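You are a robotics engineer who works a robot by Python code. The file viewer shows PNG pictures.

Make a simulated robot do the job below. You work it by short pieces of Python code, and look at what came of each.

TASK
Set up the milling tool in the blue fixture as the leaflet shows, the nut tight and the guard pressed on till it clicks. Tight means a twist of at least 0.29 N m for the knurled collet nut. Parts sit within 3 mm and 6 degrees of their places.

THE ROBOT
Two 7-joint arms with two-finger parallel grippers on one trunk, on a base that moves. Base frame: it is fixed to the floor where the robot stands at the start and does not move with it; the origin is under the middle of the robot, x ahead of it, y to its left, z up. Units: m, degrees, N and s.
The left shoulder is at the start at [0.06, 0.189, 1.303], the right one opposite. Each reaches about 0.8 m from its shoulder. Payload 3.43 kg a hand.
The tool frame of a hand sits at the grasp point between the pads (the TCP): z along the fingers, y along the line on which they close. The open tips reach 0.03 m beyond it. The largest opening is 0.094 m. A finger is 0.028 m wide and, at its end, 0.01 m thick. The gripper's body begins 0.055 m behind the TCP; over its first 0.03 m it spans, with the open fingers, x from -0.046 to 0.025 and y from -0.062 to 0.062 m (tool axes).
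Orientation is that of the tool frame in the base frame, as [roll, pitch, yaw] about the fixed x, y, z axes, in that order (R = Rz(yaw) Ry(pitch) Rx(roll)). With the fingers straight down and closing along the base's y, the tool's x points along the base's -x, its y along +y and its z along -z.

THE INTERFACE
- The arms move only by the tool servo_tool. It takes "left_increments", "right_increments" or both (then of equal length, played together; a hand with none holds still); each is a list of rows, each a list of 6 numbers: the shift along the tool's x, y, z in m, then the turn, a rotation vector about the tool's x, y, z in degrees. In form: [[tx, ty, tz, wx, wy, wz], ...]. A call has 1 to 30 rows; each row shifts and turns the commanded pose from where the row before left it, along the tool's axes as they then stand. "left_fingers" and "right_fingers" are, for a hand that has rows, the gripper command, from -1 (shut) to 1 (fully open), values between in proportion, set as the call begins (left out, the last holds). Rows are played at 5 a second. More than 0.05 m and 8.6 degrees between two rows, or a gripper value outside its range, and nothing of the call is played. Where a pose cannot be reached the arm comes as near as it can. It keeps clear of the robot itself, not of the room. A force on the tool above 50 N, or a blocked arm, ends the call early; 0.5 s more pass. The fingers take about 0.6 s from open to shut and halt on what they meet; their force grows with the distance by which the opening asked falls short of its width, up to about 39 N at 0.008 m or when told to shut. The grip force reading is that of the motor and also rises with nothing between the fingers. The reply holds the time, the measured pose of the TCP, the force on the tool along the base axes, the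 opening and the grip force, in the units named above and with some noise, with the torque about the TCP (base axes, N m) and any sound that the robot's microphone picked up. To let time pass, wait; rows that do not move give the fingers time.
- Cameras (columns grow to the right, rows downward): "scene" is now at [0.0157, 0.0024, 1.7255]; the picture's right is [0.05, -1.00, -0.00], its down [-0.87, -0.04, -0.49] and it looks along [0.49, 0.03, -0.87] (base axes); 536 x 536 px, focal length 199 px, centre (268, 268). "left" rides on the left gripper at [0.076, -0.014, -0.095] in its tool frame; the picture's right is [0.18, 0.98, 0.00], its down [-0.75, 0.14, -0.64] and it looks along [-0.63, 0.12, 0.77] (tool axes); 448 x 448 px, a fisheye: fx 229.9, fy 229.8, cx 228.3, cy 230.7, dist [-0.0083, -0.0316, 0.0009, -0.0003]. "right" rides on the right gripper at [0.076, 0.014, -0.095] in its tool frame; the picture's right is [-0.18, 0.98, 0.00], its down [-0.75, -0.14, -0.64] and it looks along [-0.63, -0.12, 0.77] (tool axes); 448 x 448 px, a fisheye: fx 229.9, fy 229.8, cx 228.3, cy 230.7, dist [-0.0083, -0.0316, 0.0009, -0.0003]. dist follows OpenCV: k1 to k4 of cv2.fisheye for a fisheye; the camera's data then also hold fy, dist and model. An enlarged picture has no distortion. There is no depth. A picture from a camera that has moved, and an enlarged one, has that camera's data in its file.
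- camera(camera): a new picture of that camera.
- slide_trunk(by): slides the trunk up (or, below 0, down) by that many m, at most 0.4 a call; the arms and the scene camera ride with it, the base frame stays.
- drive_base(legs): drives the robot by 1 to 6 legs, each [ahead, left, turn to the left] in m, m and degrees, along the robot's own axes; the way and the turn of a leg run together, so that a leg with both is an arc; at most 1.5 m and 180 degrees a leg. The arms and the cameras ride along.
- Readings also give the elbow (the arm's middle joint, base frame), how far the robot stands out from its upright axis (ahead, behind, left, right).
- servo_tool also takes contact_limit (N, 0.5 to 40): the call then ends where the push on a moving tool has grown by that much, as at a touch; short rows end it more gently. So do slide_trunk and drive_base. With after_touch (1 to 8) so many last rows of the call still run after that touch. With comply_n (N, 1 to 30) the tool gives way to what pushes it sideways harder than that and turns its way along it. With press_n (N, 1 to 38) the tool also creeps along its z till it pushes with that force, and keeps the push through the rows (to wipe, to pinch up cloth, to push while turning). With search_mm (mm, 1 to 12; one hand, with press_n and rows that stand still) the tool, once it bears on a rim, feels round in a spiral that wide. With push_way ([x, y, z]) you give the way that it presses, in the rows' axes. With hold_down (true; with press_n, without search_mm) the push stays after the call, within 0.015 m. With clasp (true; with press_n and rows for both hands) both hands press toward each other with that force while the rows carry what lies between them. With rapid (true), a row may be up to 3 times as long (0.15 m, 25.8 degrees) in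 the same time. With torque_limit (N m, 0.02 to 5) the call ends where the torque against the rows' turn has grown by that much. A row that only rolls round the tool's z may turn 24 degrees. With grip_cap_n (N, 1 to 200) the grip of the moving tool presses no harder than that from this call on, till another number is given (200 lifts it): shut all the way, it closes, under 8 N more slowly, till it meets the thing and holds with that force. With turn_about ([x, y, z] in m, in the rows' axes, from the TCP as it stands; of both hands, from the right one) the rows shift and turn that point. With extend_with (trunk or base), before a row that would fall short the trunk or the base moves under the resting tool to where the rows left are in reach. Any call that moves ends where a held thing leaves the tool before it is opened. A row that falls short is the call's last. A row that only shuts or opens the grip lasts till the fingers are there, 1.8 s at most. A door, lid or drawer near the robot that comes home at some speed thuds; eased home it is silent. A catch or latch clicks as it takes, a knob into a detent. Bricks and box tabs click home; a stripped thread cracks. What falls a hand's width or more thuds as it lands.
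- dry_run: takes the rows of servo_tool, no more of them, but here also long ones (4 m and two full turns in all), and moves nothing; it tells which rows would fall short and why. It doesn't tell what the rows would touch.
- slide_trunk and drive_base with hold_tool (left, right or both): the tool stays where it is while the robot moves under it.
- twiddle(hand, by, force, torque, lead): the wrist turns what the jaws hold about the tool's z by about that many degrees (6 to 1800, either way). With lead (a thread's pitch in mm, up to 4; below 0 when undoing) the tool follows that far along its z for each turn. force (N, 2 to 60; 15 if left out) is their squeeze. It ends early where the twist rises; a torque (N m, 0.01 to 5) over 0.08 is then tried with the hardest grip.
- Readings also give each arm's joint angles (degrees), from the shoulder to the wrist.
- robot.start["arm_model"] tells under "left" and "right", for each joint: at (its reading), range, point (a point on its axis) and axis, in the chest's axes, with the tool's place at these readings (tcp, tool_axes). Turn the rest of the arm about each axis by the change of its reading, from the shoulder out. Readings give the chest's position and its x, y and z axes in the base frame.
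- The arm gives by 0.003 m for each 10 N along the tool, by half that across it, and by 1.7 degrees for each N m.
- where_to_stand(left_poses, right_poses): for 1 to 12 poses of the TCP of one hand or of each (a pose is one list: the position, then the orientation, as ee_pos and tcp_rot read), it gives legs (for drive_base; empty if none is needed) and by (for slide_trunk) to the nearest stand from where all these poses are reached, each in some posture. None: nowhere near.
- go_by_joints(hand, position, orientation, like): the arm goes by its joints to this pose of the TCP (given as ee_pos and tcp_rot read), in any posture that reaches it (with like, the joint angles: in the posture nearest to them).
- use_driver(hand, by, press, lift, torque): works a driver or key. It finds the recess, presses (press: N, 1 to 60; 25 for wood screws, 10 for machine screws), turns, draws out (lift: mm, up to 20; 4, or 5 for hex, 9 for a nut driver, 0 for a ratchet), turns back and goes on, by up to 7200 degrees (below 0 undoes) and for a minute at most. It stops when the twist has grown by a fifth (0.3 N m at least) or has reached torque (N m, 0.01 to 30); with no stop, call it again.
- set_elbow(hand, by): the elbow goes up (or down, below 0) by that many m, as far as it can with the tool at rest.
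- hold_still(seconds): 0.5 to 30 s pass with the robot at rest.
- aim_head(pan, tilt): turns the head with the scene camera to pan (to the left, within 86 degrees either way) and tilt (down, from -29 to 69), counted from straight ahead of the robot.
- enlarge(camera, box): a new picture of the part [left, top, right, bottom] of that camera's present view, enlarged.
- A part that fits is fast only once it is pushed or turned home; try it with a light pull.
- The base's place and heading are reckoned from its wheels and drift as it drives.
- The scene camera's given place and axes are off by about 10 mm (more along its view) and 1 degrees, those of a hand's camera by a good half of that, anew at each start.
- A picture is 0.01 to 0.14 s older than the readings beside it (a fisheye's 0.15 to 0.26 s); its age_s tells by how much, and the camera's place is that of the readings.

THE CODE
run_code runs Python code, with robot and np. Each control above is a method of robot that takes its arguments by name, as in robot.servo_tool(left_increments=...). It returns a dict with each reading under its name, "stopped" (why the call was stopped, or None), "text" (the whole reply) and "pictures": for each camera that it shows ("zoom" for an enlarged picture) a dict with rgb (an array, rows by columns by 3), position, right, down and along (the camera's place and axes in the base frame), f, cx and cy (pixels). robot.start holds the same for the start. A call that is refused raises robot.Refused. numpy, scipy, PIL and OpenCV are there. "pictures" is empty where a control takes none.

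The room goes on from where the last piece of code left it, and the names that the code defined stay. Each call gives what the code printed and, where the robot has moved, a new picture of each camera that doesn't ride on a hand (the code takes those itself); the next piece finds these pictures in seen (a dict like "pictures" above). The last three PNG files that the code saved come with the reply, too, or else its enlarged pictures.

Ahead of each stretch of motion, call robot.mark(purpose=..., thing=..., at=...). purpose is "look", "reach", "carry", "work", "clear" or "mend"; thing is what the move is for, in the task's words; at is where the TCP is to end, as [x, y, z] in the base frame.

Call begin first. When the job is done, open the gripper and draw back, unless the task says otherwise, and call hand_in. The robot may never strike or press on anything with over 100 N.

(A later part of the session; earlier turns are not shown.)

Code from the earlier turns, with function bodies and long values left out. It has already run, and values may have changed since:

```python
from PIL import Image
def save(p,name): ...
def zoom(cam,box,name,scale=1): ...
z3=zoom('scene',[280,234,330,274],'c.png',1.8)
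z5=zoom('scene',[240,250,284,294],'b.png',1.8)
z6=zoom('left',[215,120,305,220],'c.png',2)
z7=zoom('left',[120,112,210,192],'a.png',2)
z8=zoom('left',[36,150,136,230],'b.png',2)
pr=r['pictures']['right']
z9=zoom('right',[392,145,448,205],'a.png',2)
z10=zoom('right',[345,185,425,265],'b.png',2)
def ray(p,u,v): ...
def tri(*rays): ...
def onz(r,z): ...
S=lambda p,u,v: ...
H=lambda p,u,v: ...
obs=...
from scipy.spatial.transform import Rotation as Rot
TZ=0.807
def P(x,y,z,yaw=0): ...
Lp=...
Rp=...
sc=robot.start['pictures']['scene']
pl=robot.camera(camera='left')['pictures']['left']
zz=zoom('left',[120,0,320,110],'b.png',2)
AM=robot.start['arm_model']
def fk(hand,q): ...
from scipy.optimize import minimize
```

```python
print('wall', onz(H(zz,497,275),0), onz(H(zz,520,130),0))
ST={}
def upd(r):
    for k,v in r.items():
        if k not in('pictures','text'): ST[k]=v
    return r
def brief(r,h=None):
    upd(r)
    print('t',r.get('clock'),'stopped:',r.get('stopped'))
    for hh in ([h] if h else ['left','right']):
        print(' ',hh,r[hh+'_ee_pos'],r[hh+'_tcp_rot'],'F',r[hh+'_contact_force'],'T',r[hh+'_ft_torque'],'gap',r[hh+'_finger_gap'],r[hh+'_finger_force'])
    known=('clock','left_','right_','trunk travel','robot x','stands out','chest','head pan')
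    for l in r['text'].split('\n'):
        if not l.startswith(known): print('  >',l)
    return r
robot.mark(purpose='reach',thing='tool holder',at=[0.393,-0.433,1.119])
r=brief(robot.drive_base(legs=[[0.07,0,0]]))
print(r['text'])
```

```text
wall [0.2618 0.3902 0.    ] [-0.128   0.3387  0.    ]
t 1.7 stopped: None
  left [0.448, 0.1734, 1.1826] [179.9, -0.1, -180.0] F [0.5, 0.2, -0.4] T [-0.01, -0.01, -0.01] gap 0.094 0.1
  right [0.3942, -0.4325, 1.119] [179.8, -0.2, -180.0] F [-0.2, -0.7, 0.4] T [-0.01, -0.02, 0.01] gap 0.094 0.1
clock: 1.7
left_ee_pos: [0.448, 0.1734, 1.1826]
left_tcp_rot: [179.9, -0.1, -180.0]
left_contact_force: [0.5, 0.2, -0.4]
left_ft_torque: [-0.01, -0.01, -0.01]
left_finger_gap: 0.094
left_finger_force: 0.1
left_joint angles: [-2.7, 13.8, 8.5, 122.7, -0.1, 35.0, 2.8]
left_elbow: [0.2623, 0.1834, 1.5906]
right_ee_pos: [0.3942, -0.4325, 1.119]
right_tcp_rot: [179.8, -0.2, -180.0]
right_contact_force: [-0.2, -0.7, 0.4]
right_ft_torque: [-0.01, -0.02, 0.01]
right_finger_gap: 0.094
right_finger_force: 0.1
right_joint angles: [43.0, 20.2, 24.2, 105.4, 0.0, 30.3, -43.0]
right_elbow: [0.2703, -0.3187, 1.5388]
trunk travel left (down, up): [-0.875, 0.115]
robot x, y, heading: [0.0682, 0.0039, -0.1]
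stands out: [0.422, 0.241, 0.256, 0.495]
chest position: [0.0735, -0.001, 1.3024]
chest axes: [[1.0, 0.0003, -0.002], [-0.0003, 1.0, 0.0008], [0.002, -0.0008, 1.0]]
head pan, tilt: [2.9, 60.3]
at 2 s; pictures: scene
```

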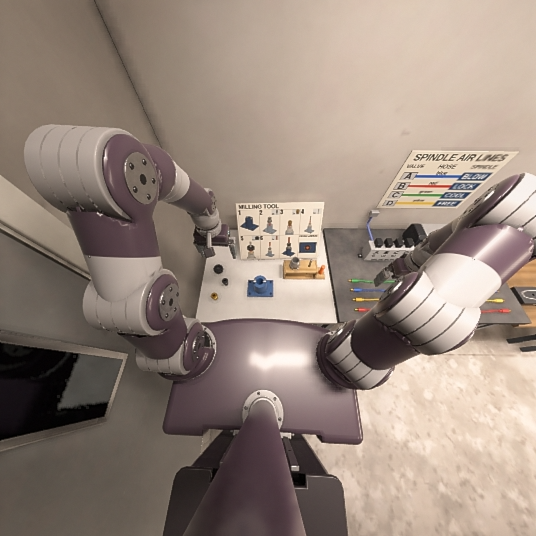

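```python
import cv2
from PIL import ImageDraw
from scipy.optimize import least_squares
from scipy.ndimage import map_coordinates, gaussian_filter
CORR={'left':np.zeros(6),'right':np.zeros(6),'scene':np.zeros(6)}
def campose(p,corr=None):
    Rn=np.array([p['right'],p['down'],p['along']],float).T
    u,_,vt=np.linalg.svd(Rn);Rn=u@vt
    c=CORR[p['cam']] if corr is None else corr
    return np.array(p['position'],float)+Rn@c[:3], Rn@Rot.from_rotvec(c[3:]).as_matrix()
def proj(p,X,corr=None):
    t,Rc=campose(p,corr); Y=(np.atleast_2d(X)-t)@Rc
    if p.get('model')=='fisheye':
        rr=np.hypot(Y[:,0],Y[:,1]);th=np.arctan2(rr,Y[:,2]);k=p['dist']
        td=th*(1+k[0]*th**2+k[1]*th**4+k[2]*th**6+k[3]*th**8)
        return np.c_[p['cx']+p['f']*td*Y[:,0]/rr,p['cy']+p['fy']*td*Y[:,1]/rr]
    return np.c_[p['cx']+p['f']*Y[:,0]/Y[:,2],p['cy']+p['f']*Y[:,1]/Y[:,2]]
def cray(p,u,v,corr=None):
    t,Rc=campose(p,corr); d=Rc@np.array([(u-p['cx'])/p['f'],(v-p['cy'])/p['f'],1]); return t,d/np.linalg.norm(d)
V={}
def full(cam):
    p=robot.camera(camera=cam)['pictures'][cam]; p['cam']=cam; return p
def look(name,cam,X,rad,f=None):
    f=f or full(cam)
    X=np.array(X,float); d=np.array([[1,0,0],[-1,0,0],[0,1,0],[0,-1,0],[0,0,1],[0,0,-1]])*rad
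    uv=proj(f,X+d); c=proj(f,X)[0]; h=max(np.abs(uv-c).max(),12); W=f['rgb'].shape[0]
    box=[int(max(0,c[0]-h)),int(max(0,c[1]-h)),int(min(W,c[0]+h+1)),int(min(W,c[1]+h+1))]
    p=robot.enlarge(camera=cam,box=box)['pictures']['zoom']; p['cam']=cam; p['name']=name; p['stop']=name.split('_')[0]; V[name]=p; return p
def sheet(names,fn,size=640,draw=None,cols=2):
    rows=(len(names)+cols-1)//cols
    out=Image.new('RGB',(size*min(cols,len(names)),size*rows))
    for i,n in enumerate(names):
        p=V[n]; im=Image.fromarray(p['rgb']); s=size/im.width; im=im.resize((size,size),Image.LANCZOS)
        d=ImageDraw.Draw(im); d.text((4,4),n,fill=(255,0,0))
        if draw: draw(p,d,s)
        out.paste(im,((i%cols)*size,(i//cols)*size))
    out.save(fn)
FIX=np.array([.477,.051,.896])
fs,fl,fr=full('scene'),full('left'),full('right')
look('s0_fix','scene',FIX-[0,0,.04],.085,fs); look('l0_fix','left',FIX-[0,0,.04],.08,fl); look('r0_fix','right',FIX-[0,0,.04],.08,fr)
look('s0_hold','scene',[.575,-.111,.91],.06,fs); look('s0_cut','scene',[.578,-.22,.89],.07,fs)
look('l0_hold','left',[.575,-.111,.91],.06,fl); look('r0_hold','right',[.575,-.111,.91],.06,fr); look('r0_cut','right',[.578,-.22,.89],.07,fr)
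look('l0_brass','left',[.421,.266,.83],.04,fl); look('l0_nut','left',[.577,.275,.82],.04,fl)
look('s0_brass','scene',[.421,.266,.83],.05,fs); look('s0_nut','scene',[.577,.275,.82],.05,fs)
sheet(['s0_fix','l0_fix','r0_fix','l0_hold'],'a.png');sheet(['s0_hold','s0_cut','r0_hold','r0_cut'],'b.png');sheet(['l0_brass','l0_nut','s0_brass','s0_nut'],'c.png')
for f in (fs,fl,fr): print(f['position'],f['right'],f['down'],f['along'])
```

```text
[0.0882 0.0024 1.7254] [ 0.0504 -0.9987 -0.0009] [-0.8689 -0.0434 -0.4931] [ 0.4924  0.0256 -0.87  ]
[0.3709 0.1581 1.2788] [-0.1838  0.983   0.0017] [0.7553 0.1401 0.6403] [ 0.6291  0.1189 -0.7682]
[ 0.3188 -0.4192  1.2132] [0.1834 0.983  0.0017] [ 0.7556 -0.142   0.6394] [ 0.6288 -0.116  -0.7689]
at 2 s; pictures: a.png, b.png, c.png
```

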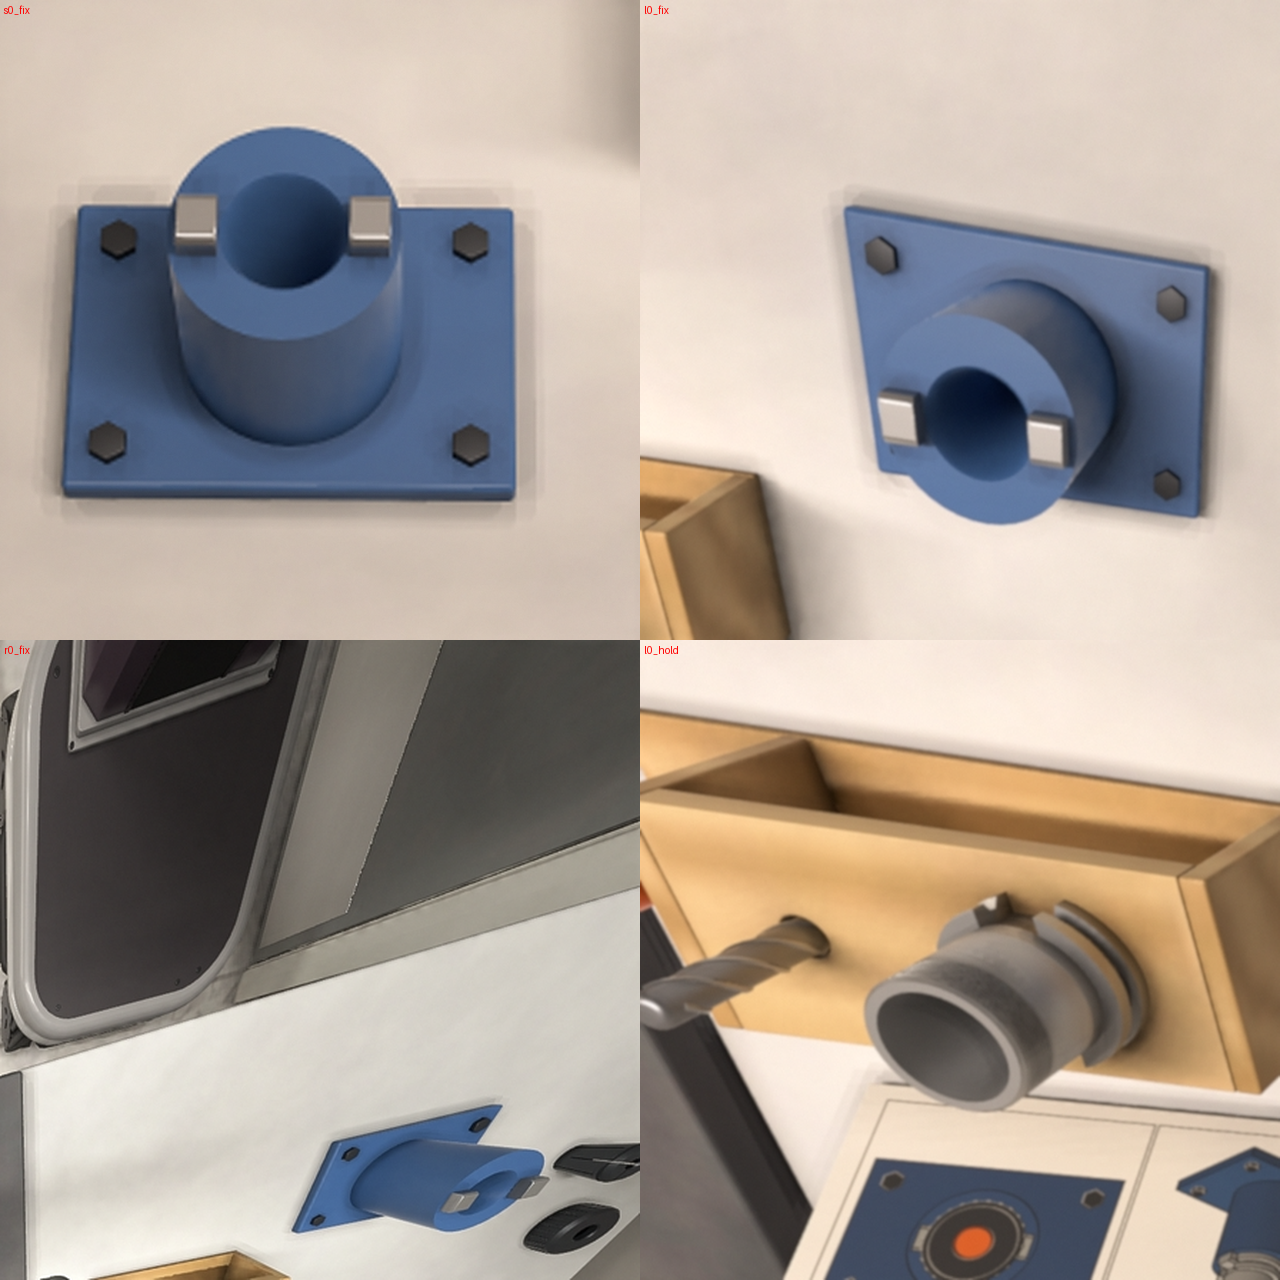

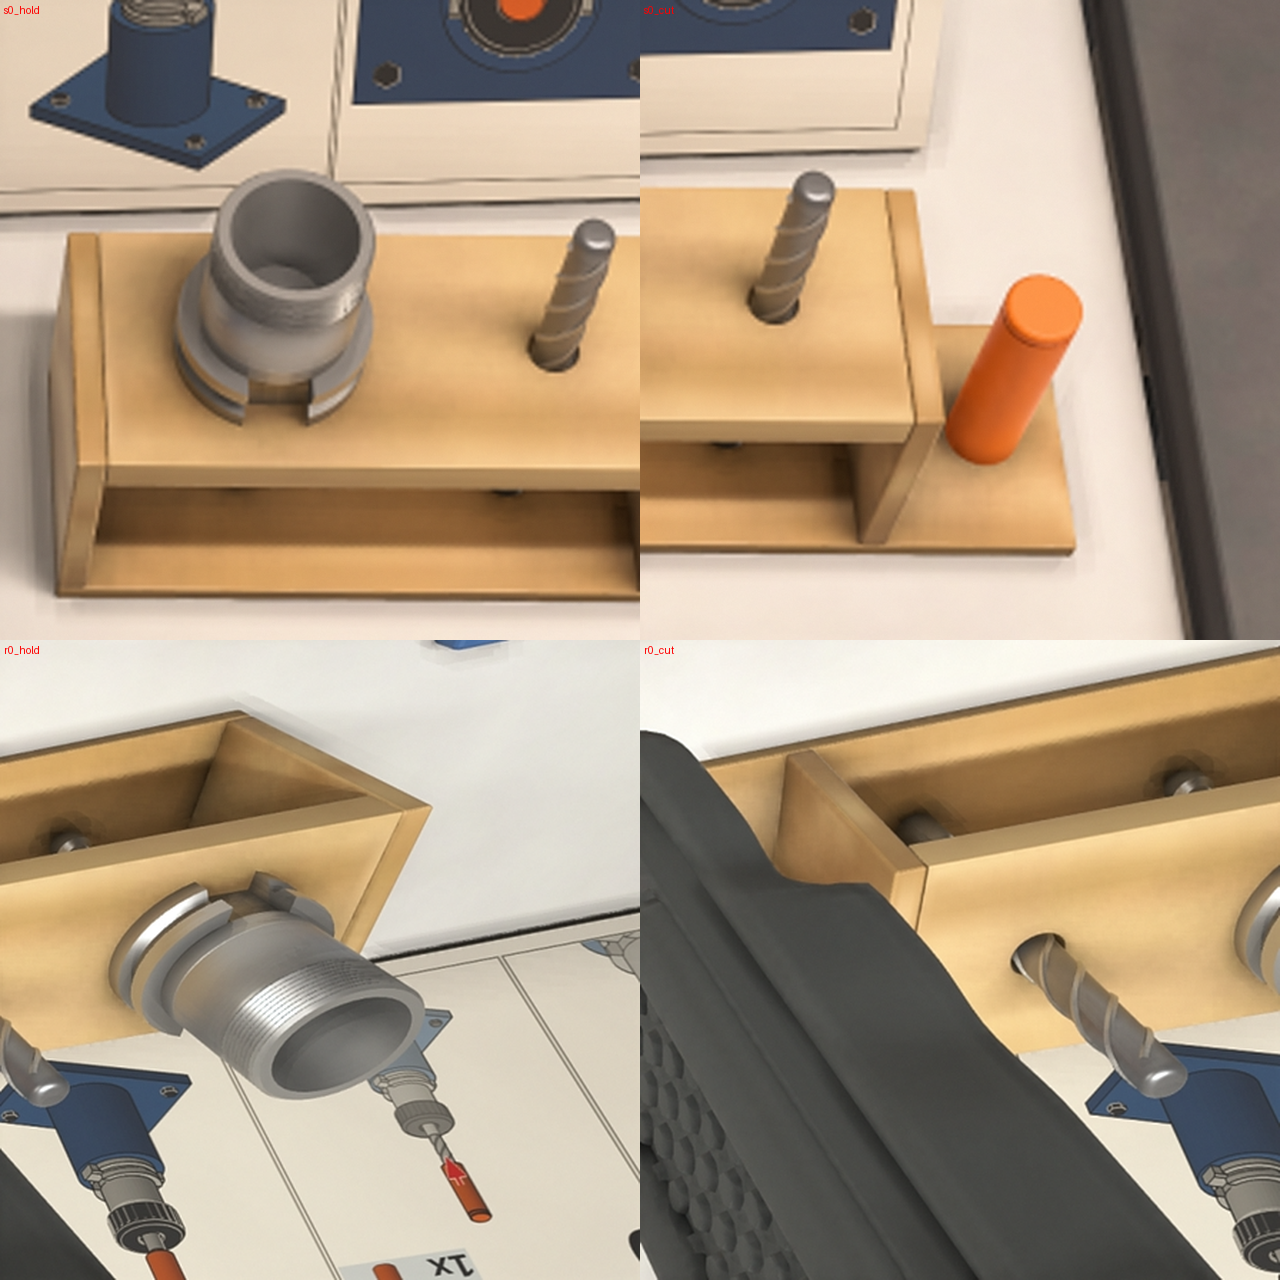

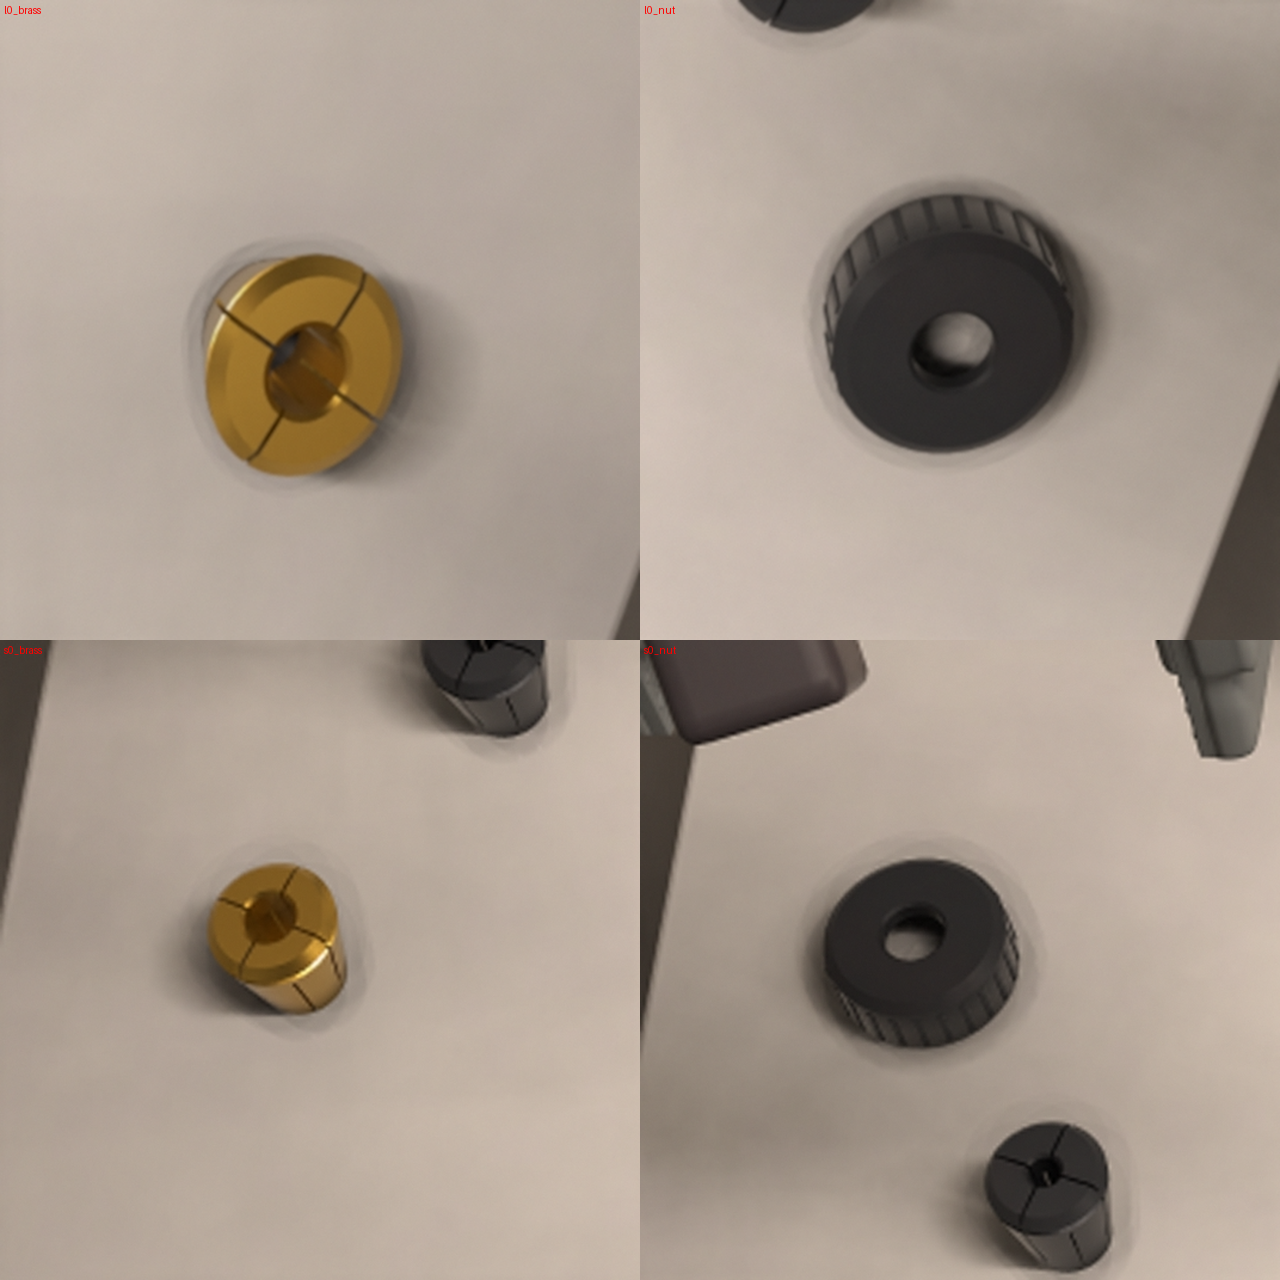

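```python
def Rof(rpy): return Rot.from_euler('xyz',rpy,degrees=True).as_matrix()
for i in range(3):
    r=robot.camera(camera='right'); print(r['pictures']['right']['position'], r.get('right_ee_pos'), r['text'][:200])
for h,f in (('left',fl),('right',fr)):
    Rt=Rof(ST[h+'_tcp_rot']); t=np.array(ST[h+'_ee_pos'])
    print(h,Rt.T@(f['position']-t),Rt.T@f['right'],Rt.T@f['down'],Rt.T@f['along'])
    for s,n in((1,'p'),(-1,'m')):
        look(h[0]+'0_tip'+n,h,t+Rt@[0,s*.047,.022],.02,f)
def drw(p,d,s):
    h=p['cam'];Rt=Rof(ST[h+'_tcp_rot']); t=np.array(ST[h+'_ee_pos'])
    for sg in(1,-1):
        for x in(-.007,0,.007):
            for z in (.03,.02):
                u,v=(proj(p,t+Rt@[x,sg*.047,z])[0]+.5)*s; d.ellipse([u-2,v-2,u+2,v+2],fill=(255,0,0))
sheet(['l0_tipm','l0_tipp','r0_tipm','r0_tipp'],'a.png',draw=drw)
```

```text
[ 0.3188 -0.4192  1.2132] None taken
[ 0.3188 -0.4192  1.2132] None taken
[ 0.3188 -0.4192  1.2132] None taken
left [ 0.0773 -0.0151 -0.0961] [0.1838 0.983  0.0003] [-0.7542  0.1412 -0.6414] [-0.6304  0.1176  0.7673]
right [ 0.0757  0.0136 -0.0939] [-0.1834  0.983   0.0011] [-0.7534 -0.1398 -0.6425] [-0.6315 -0.1187  0.7663]
at 2 s; pictures: a.png
```

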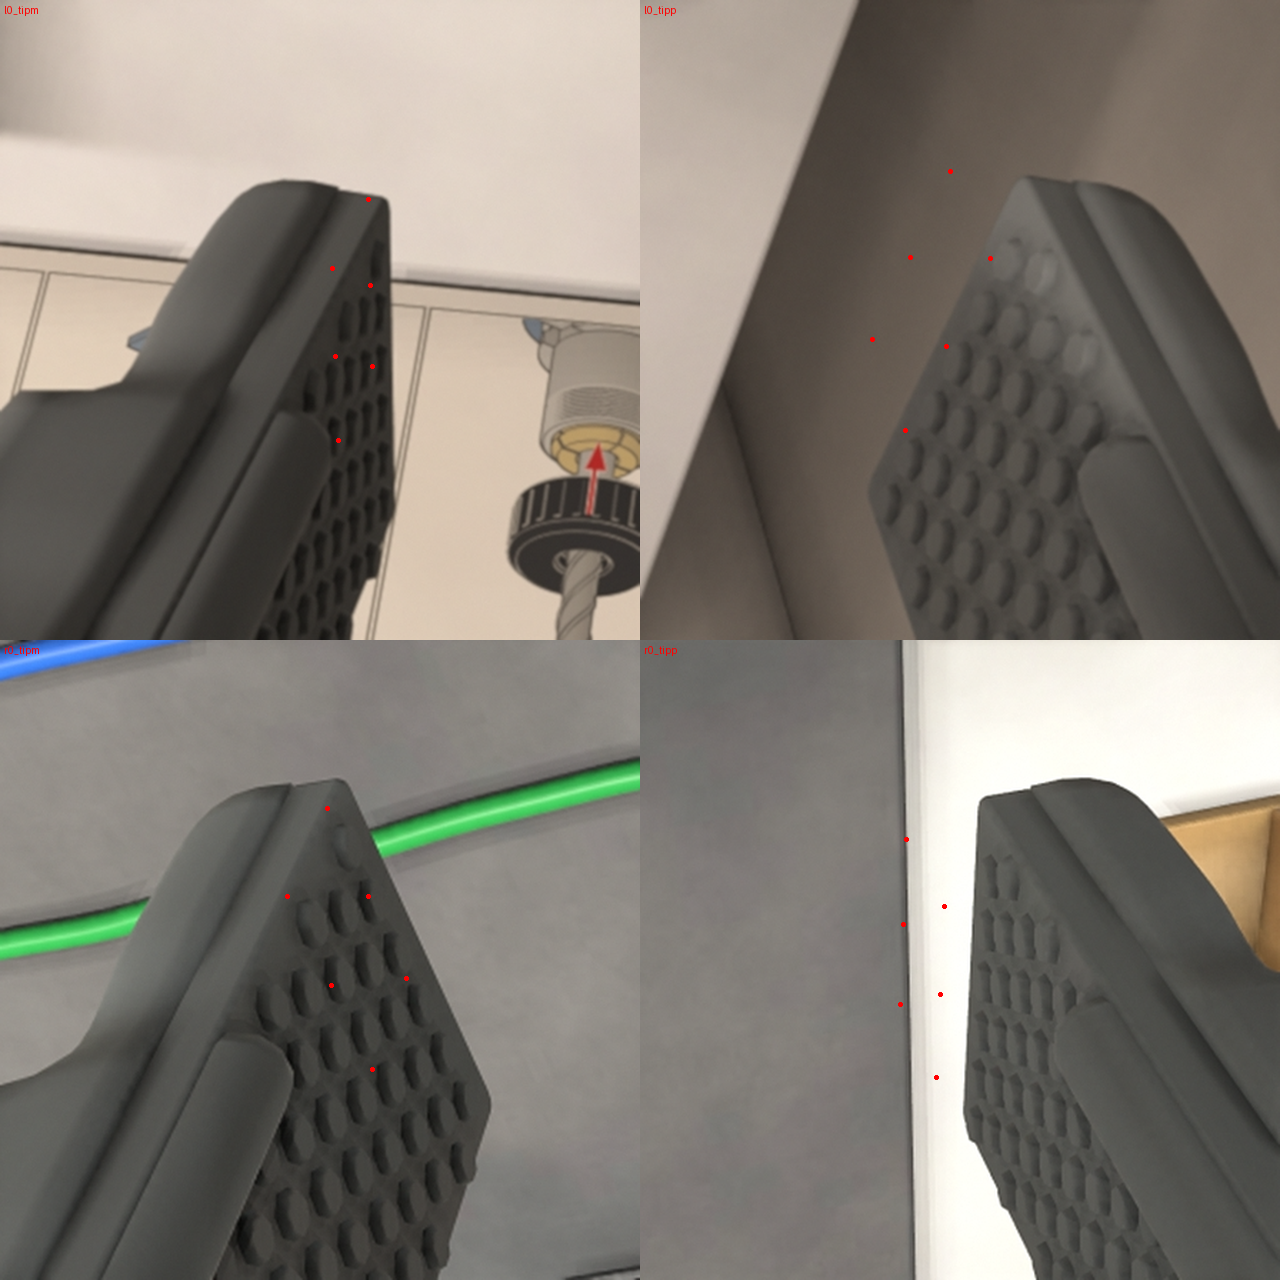

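```python
R0=np.diag([-1.,1,-1])
def Rd(yaw): return Rot.from_euler('z',yaw,degrees=True).as_matrix()@R0
def pose(h): return np.array(ST[h+'_ee_pos'],float),Rof(ST[h+'_tcp_rot'])
def yawof(Rm): return np.degrees(np.arctan2(-Rm[0,1],Rm[1,1]))
def path_pts(p0,wps,blend=0.04):
    P_=[np.array(p0,float)]+[np.array(w,float) for w in wps]; out=[P_[0]]
    for i in range(1,len(P_)-1):
        a,b,c=P_[i-1],P_[i],P_[i+1]; bl=blend[i-1] if hasattr(blend,'__len__') else blend
        la,lc=np.linalg.norm(b-a),np.linalg.norm(c-b)
        s=b+(a-b)/la*min(bl,la*(.999 if i==1 else .5)); e=b+(c-b)/lc*min(bl,lc*(.999 if i==len(P_)-2 else .5))
        for t in np.linspace(0,1,25): out.append((1-t)**2*s+2*t*(1-t)*b+t*t*e)
    out.append(P_[-1]); return np.array(out)
def plan(h,wps,R1=None,step=0.035,blend=0.04,turn=(0,1),n=None,start=None,ease=True):
    p0,Ra=start or pose(h); R1=Ra if R1 is None else R1
    pts=path_pts(p0,wps,blend); s=np.r_[0,np.cumsum(np.linalg.norm(np.diff(pts,axis=0),axis=1))]; L=max(s[-1],1e-9)
    rv=Rot.from_matrix(Ra.T@R1).as_rotvec()
    for N in ([n] if n else range(2,31)):
        t=np.linspace(0,1,N+1)
        if ease:
            v=np.minimum(1,np.minimum((np.arange(N)+.7)/2.5,(N-np.arange(N)-.3)/3.)); u=np.r_[0,np.cumsum(v)]/v.sum()
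        else: u=t
        Q=np.array([np.interp(u*L,s,pts[:,k]) for k in range(3)]).T
        w=np.clip((u-turn[0])/(turn[1]-turn[0]),0,1)
        Rs=[Ra@Rot.from_rotvec(rv*x).as_matrix() for x in w]
        rows=[list(Rs[i].T@(Q[i+1]-Q[i]))+list(np.degrees(Rot.from_matrix(Rs[i].T@Rs[i+1]).as_rotvec())) for i in range(N)]
        a=np.array(rows)
        if np.linalg.norm(a[:,:3],axis=1).max()<=step and np.linalg.norm(a[:,3:],axis=1).max()<=8.2: break
    return [[float(x) for x in r_] for r_ in rows]
def gapcmd(g): return float(np.clip(g/0.094*2-1,-1,1))
def go(h,wps,R1=None,gap=None,still=0,servo={},**k):
    rows=plan(h,wps,R1,**k)+[[0]*6]*still
    a={h+'_increments':rows}; a.update(servo)
    if gap is not None: a[h+'_fingers']=gapcmd(gap)
    return brief(robot.servo_tool(**a),h)
rows=plan('right',[[.575,-.111,1.03]],Rd(2.7),n=1,ease=False)
rows+=plan('right',[[.575,-.111,.94]],Rd(2.7),n=1,ease=False,start=(np.array([.575,-.111,1.03]),Rd(2.7)))
rows+=plan('right',[[.575,-.111,1.05]],Rd(2.7),n=1,ease=False,start=(np.array([.575,-.111,.94]),Rd(2.7)))
rows+=plan('right',[[.477,.051,1.05]],Rd(92.7),n=1,ease=False,start=(np.array([.575,-.111,1.05]),Rd(2.7)))
rows+=plan('right',[[.477,.051,.94]],Rd(92.7),n=1,ease=False,start=(np.array([.477,.051,1.05]),Rd(92.7)))
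print(robot.dry_run(right_increments=rows))
```

```text
{'stopped': None, 'text': 'every row is in reach', 'every row is in reach': '', 'pictures': {}}
at 2 s; pictures: scene
```

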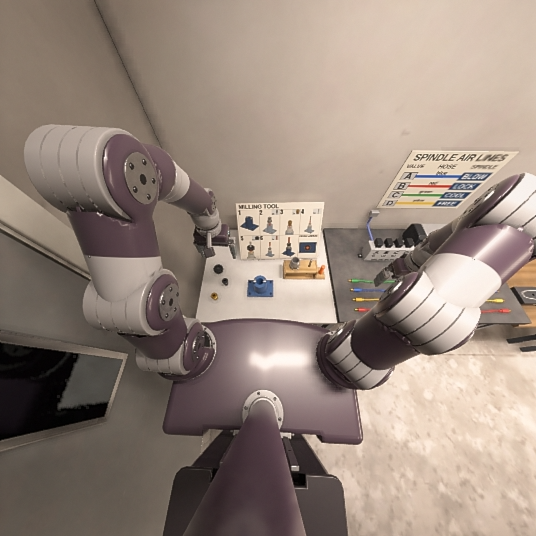

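```python
TOOLOBS={'left':[],'right':[]}
POSES={}
def snap(tag,h):
    f=full(h); t,Rt=pose(h)
    Rn=np.array([f['right'],f['down'],f['along']],float).T
    TOOLOBS[h].append((Rt.T@(f['position']-t),Rt.T@Rn)); POSES[tag]=(t,Rt,ST[h+'_finger_gap'],f)
    return f
snap('l0','left');snap('r0','right')
rr=plan('right',[[.56,-.16,1.09],[.575,-.111,1.02]],Rd(2.7),blend=.08)
ll=plan('left',[[.421,.262,1.03]],Rd(-25),n=len(rr))
robot.mark(purpose='reach',thing='tool holder',at=[.575,-.111,1.02])
r=brief(robot.servo_tool(right_increments=rr+[[0]*6],left_increments=ll+[[0]*6],right_fingers=gapcmd(.06),left_fingers=gapcmd(.055)))
fr=snap('r1','right');fl=snap('l1','left')
Image.fromarray(np.hstack([fl['rgb'],fr['rgb']])).resize((1600,800),Image.LANCZOS).save('a.png')
print(TOOLOBS['left'][-1][0],TOOLOBS['right'][-1][0])
```

```text
t 5.4 stopped: None
  left [0.4187, 0.2625, 1.0301] [-179.9, -0.1, 154.9] F [0.4, -0.1, -0.1] T [0.0, 0.01, 0.0] gap 0.0549 0.1
  right [0.5744, -0.1121, 1.0215] [-179.9, 0.0, -177.2] F [0.0, 0.1, 0.4] T [0.01, 0.01, 0.0] gap 0.0599 0.1
  > left joints allow a turn about the tool's z of: [130.0, -210.0]
  > right joints allow a turn about the tool's z of: [160.0, -180.0]
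[ 0.0773 -0.0171 -0.0962] [ 0.0753  0.0143 -0.0943]
at 5 s; pictures: scene, a.png
```

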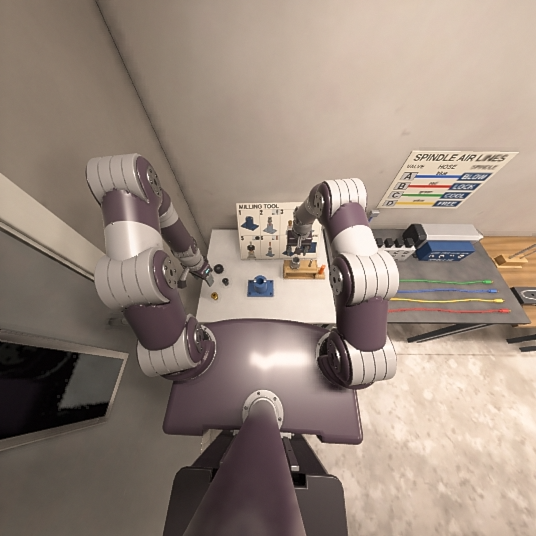

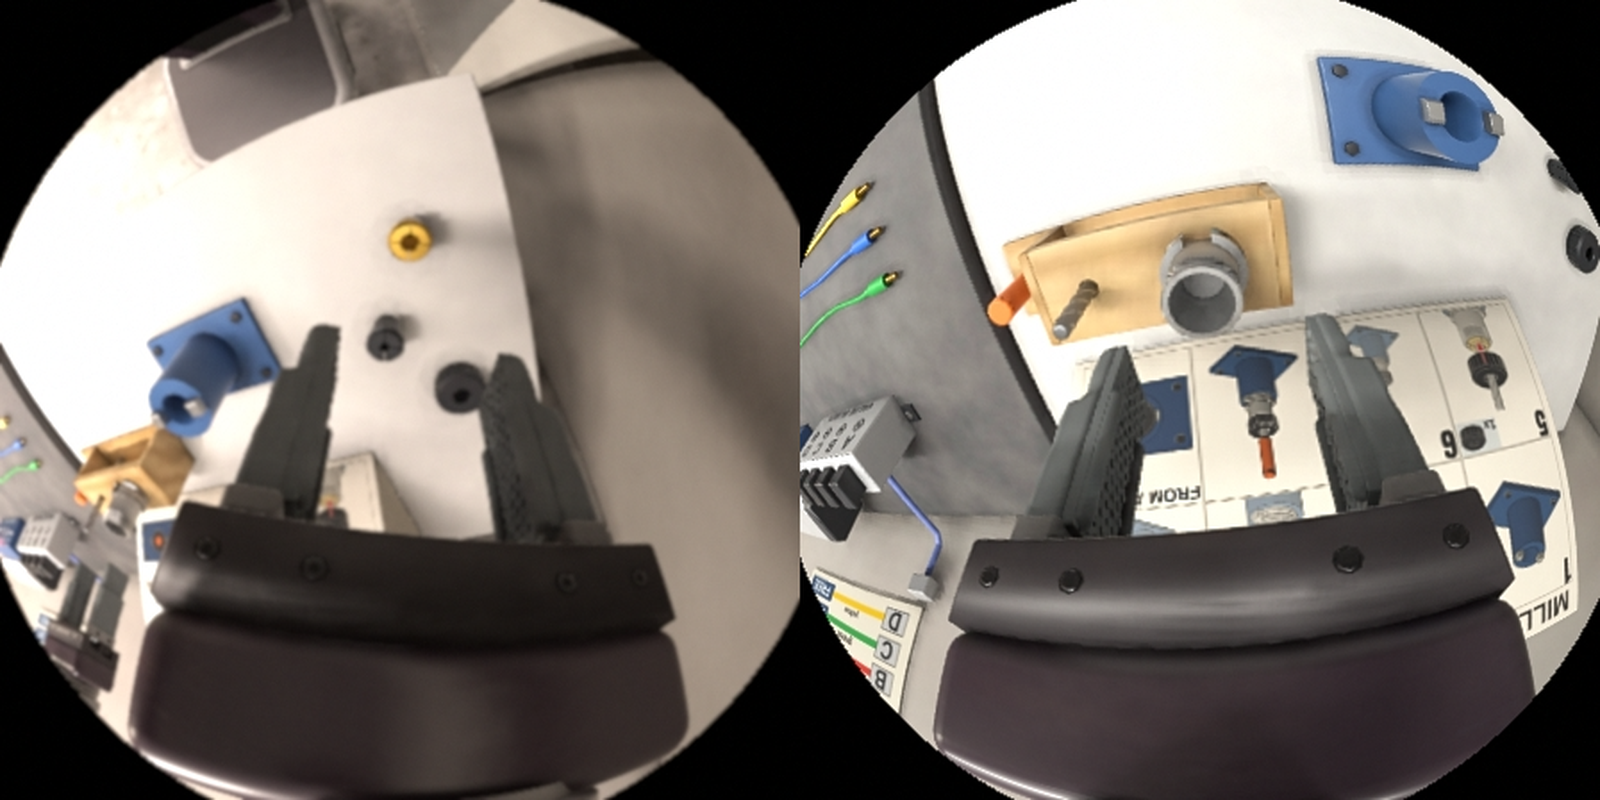

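```python
def lookbox(name,cam,box):
    p=robot.enlarge(camera=cam,box=[int(b) for b in box])['pictures']['zoom']; p['cam']=cam; p['name']=name; p['stop']=name.split('_')[0]; V[name]=p; return p
k=448/800
lookbox('r1_fix','right',np.array([505,35,715,200])*k)
look('r1_hold','right',[.575,-.111,.915],.04,fr); look('r1_cut','right',[.577,-.18,.915],.04,fr); look('r1_guard','right',[.58,-.255,.86],.04,fr)
lookbox('l1_fix','left',np.array([135,285,295,445])*k)
look('l1_brass','left',[.421,.266,.83],.035,fl); look('l1_nut','left',[.577,.275,.82],.04,fl); look('l1_black','left',[.5,.225,.83],.04,fl)
for h,f in (('left',fl),('right',fr)):
    t,Rt=pose(h)
    for s,n in((1,'p'),(-1,'m')):
        look(h[0]+'1_tip'+n,h,t+Rt@[0,s*ST[h+'_finger_gap']/2,.022],.02,f)
sheet(['r1_fix','r1_hold','r1_cut','r1_guard'],'a.png');sheet(['l1_fix','l1_brass','l1_nut','l1_black'],'b.png');sheet(['l1_tipm','l1_tipp','r1_tipm','r1_tipp'],'c.png')
print(fl['position'],fr['position'])
```

```text
[0.3417 0.2799 1.1265] [ 0.4985 -0.1013  1.1158]
at 5 s; pictures: a.png, b.png, c.png
```

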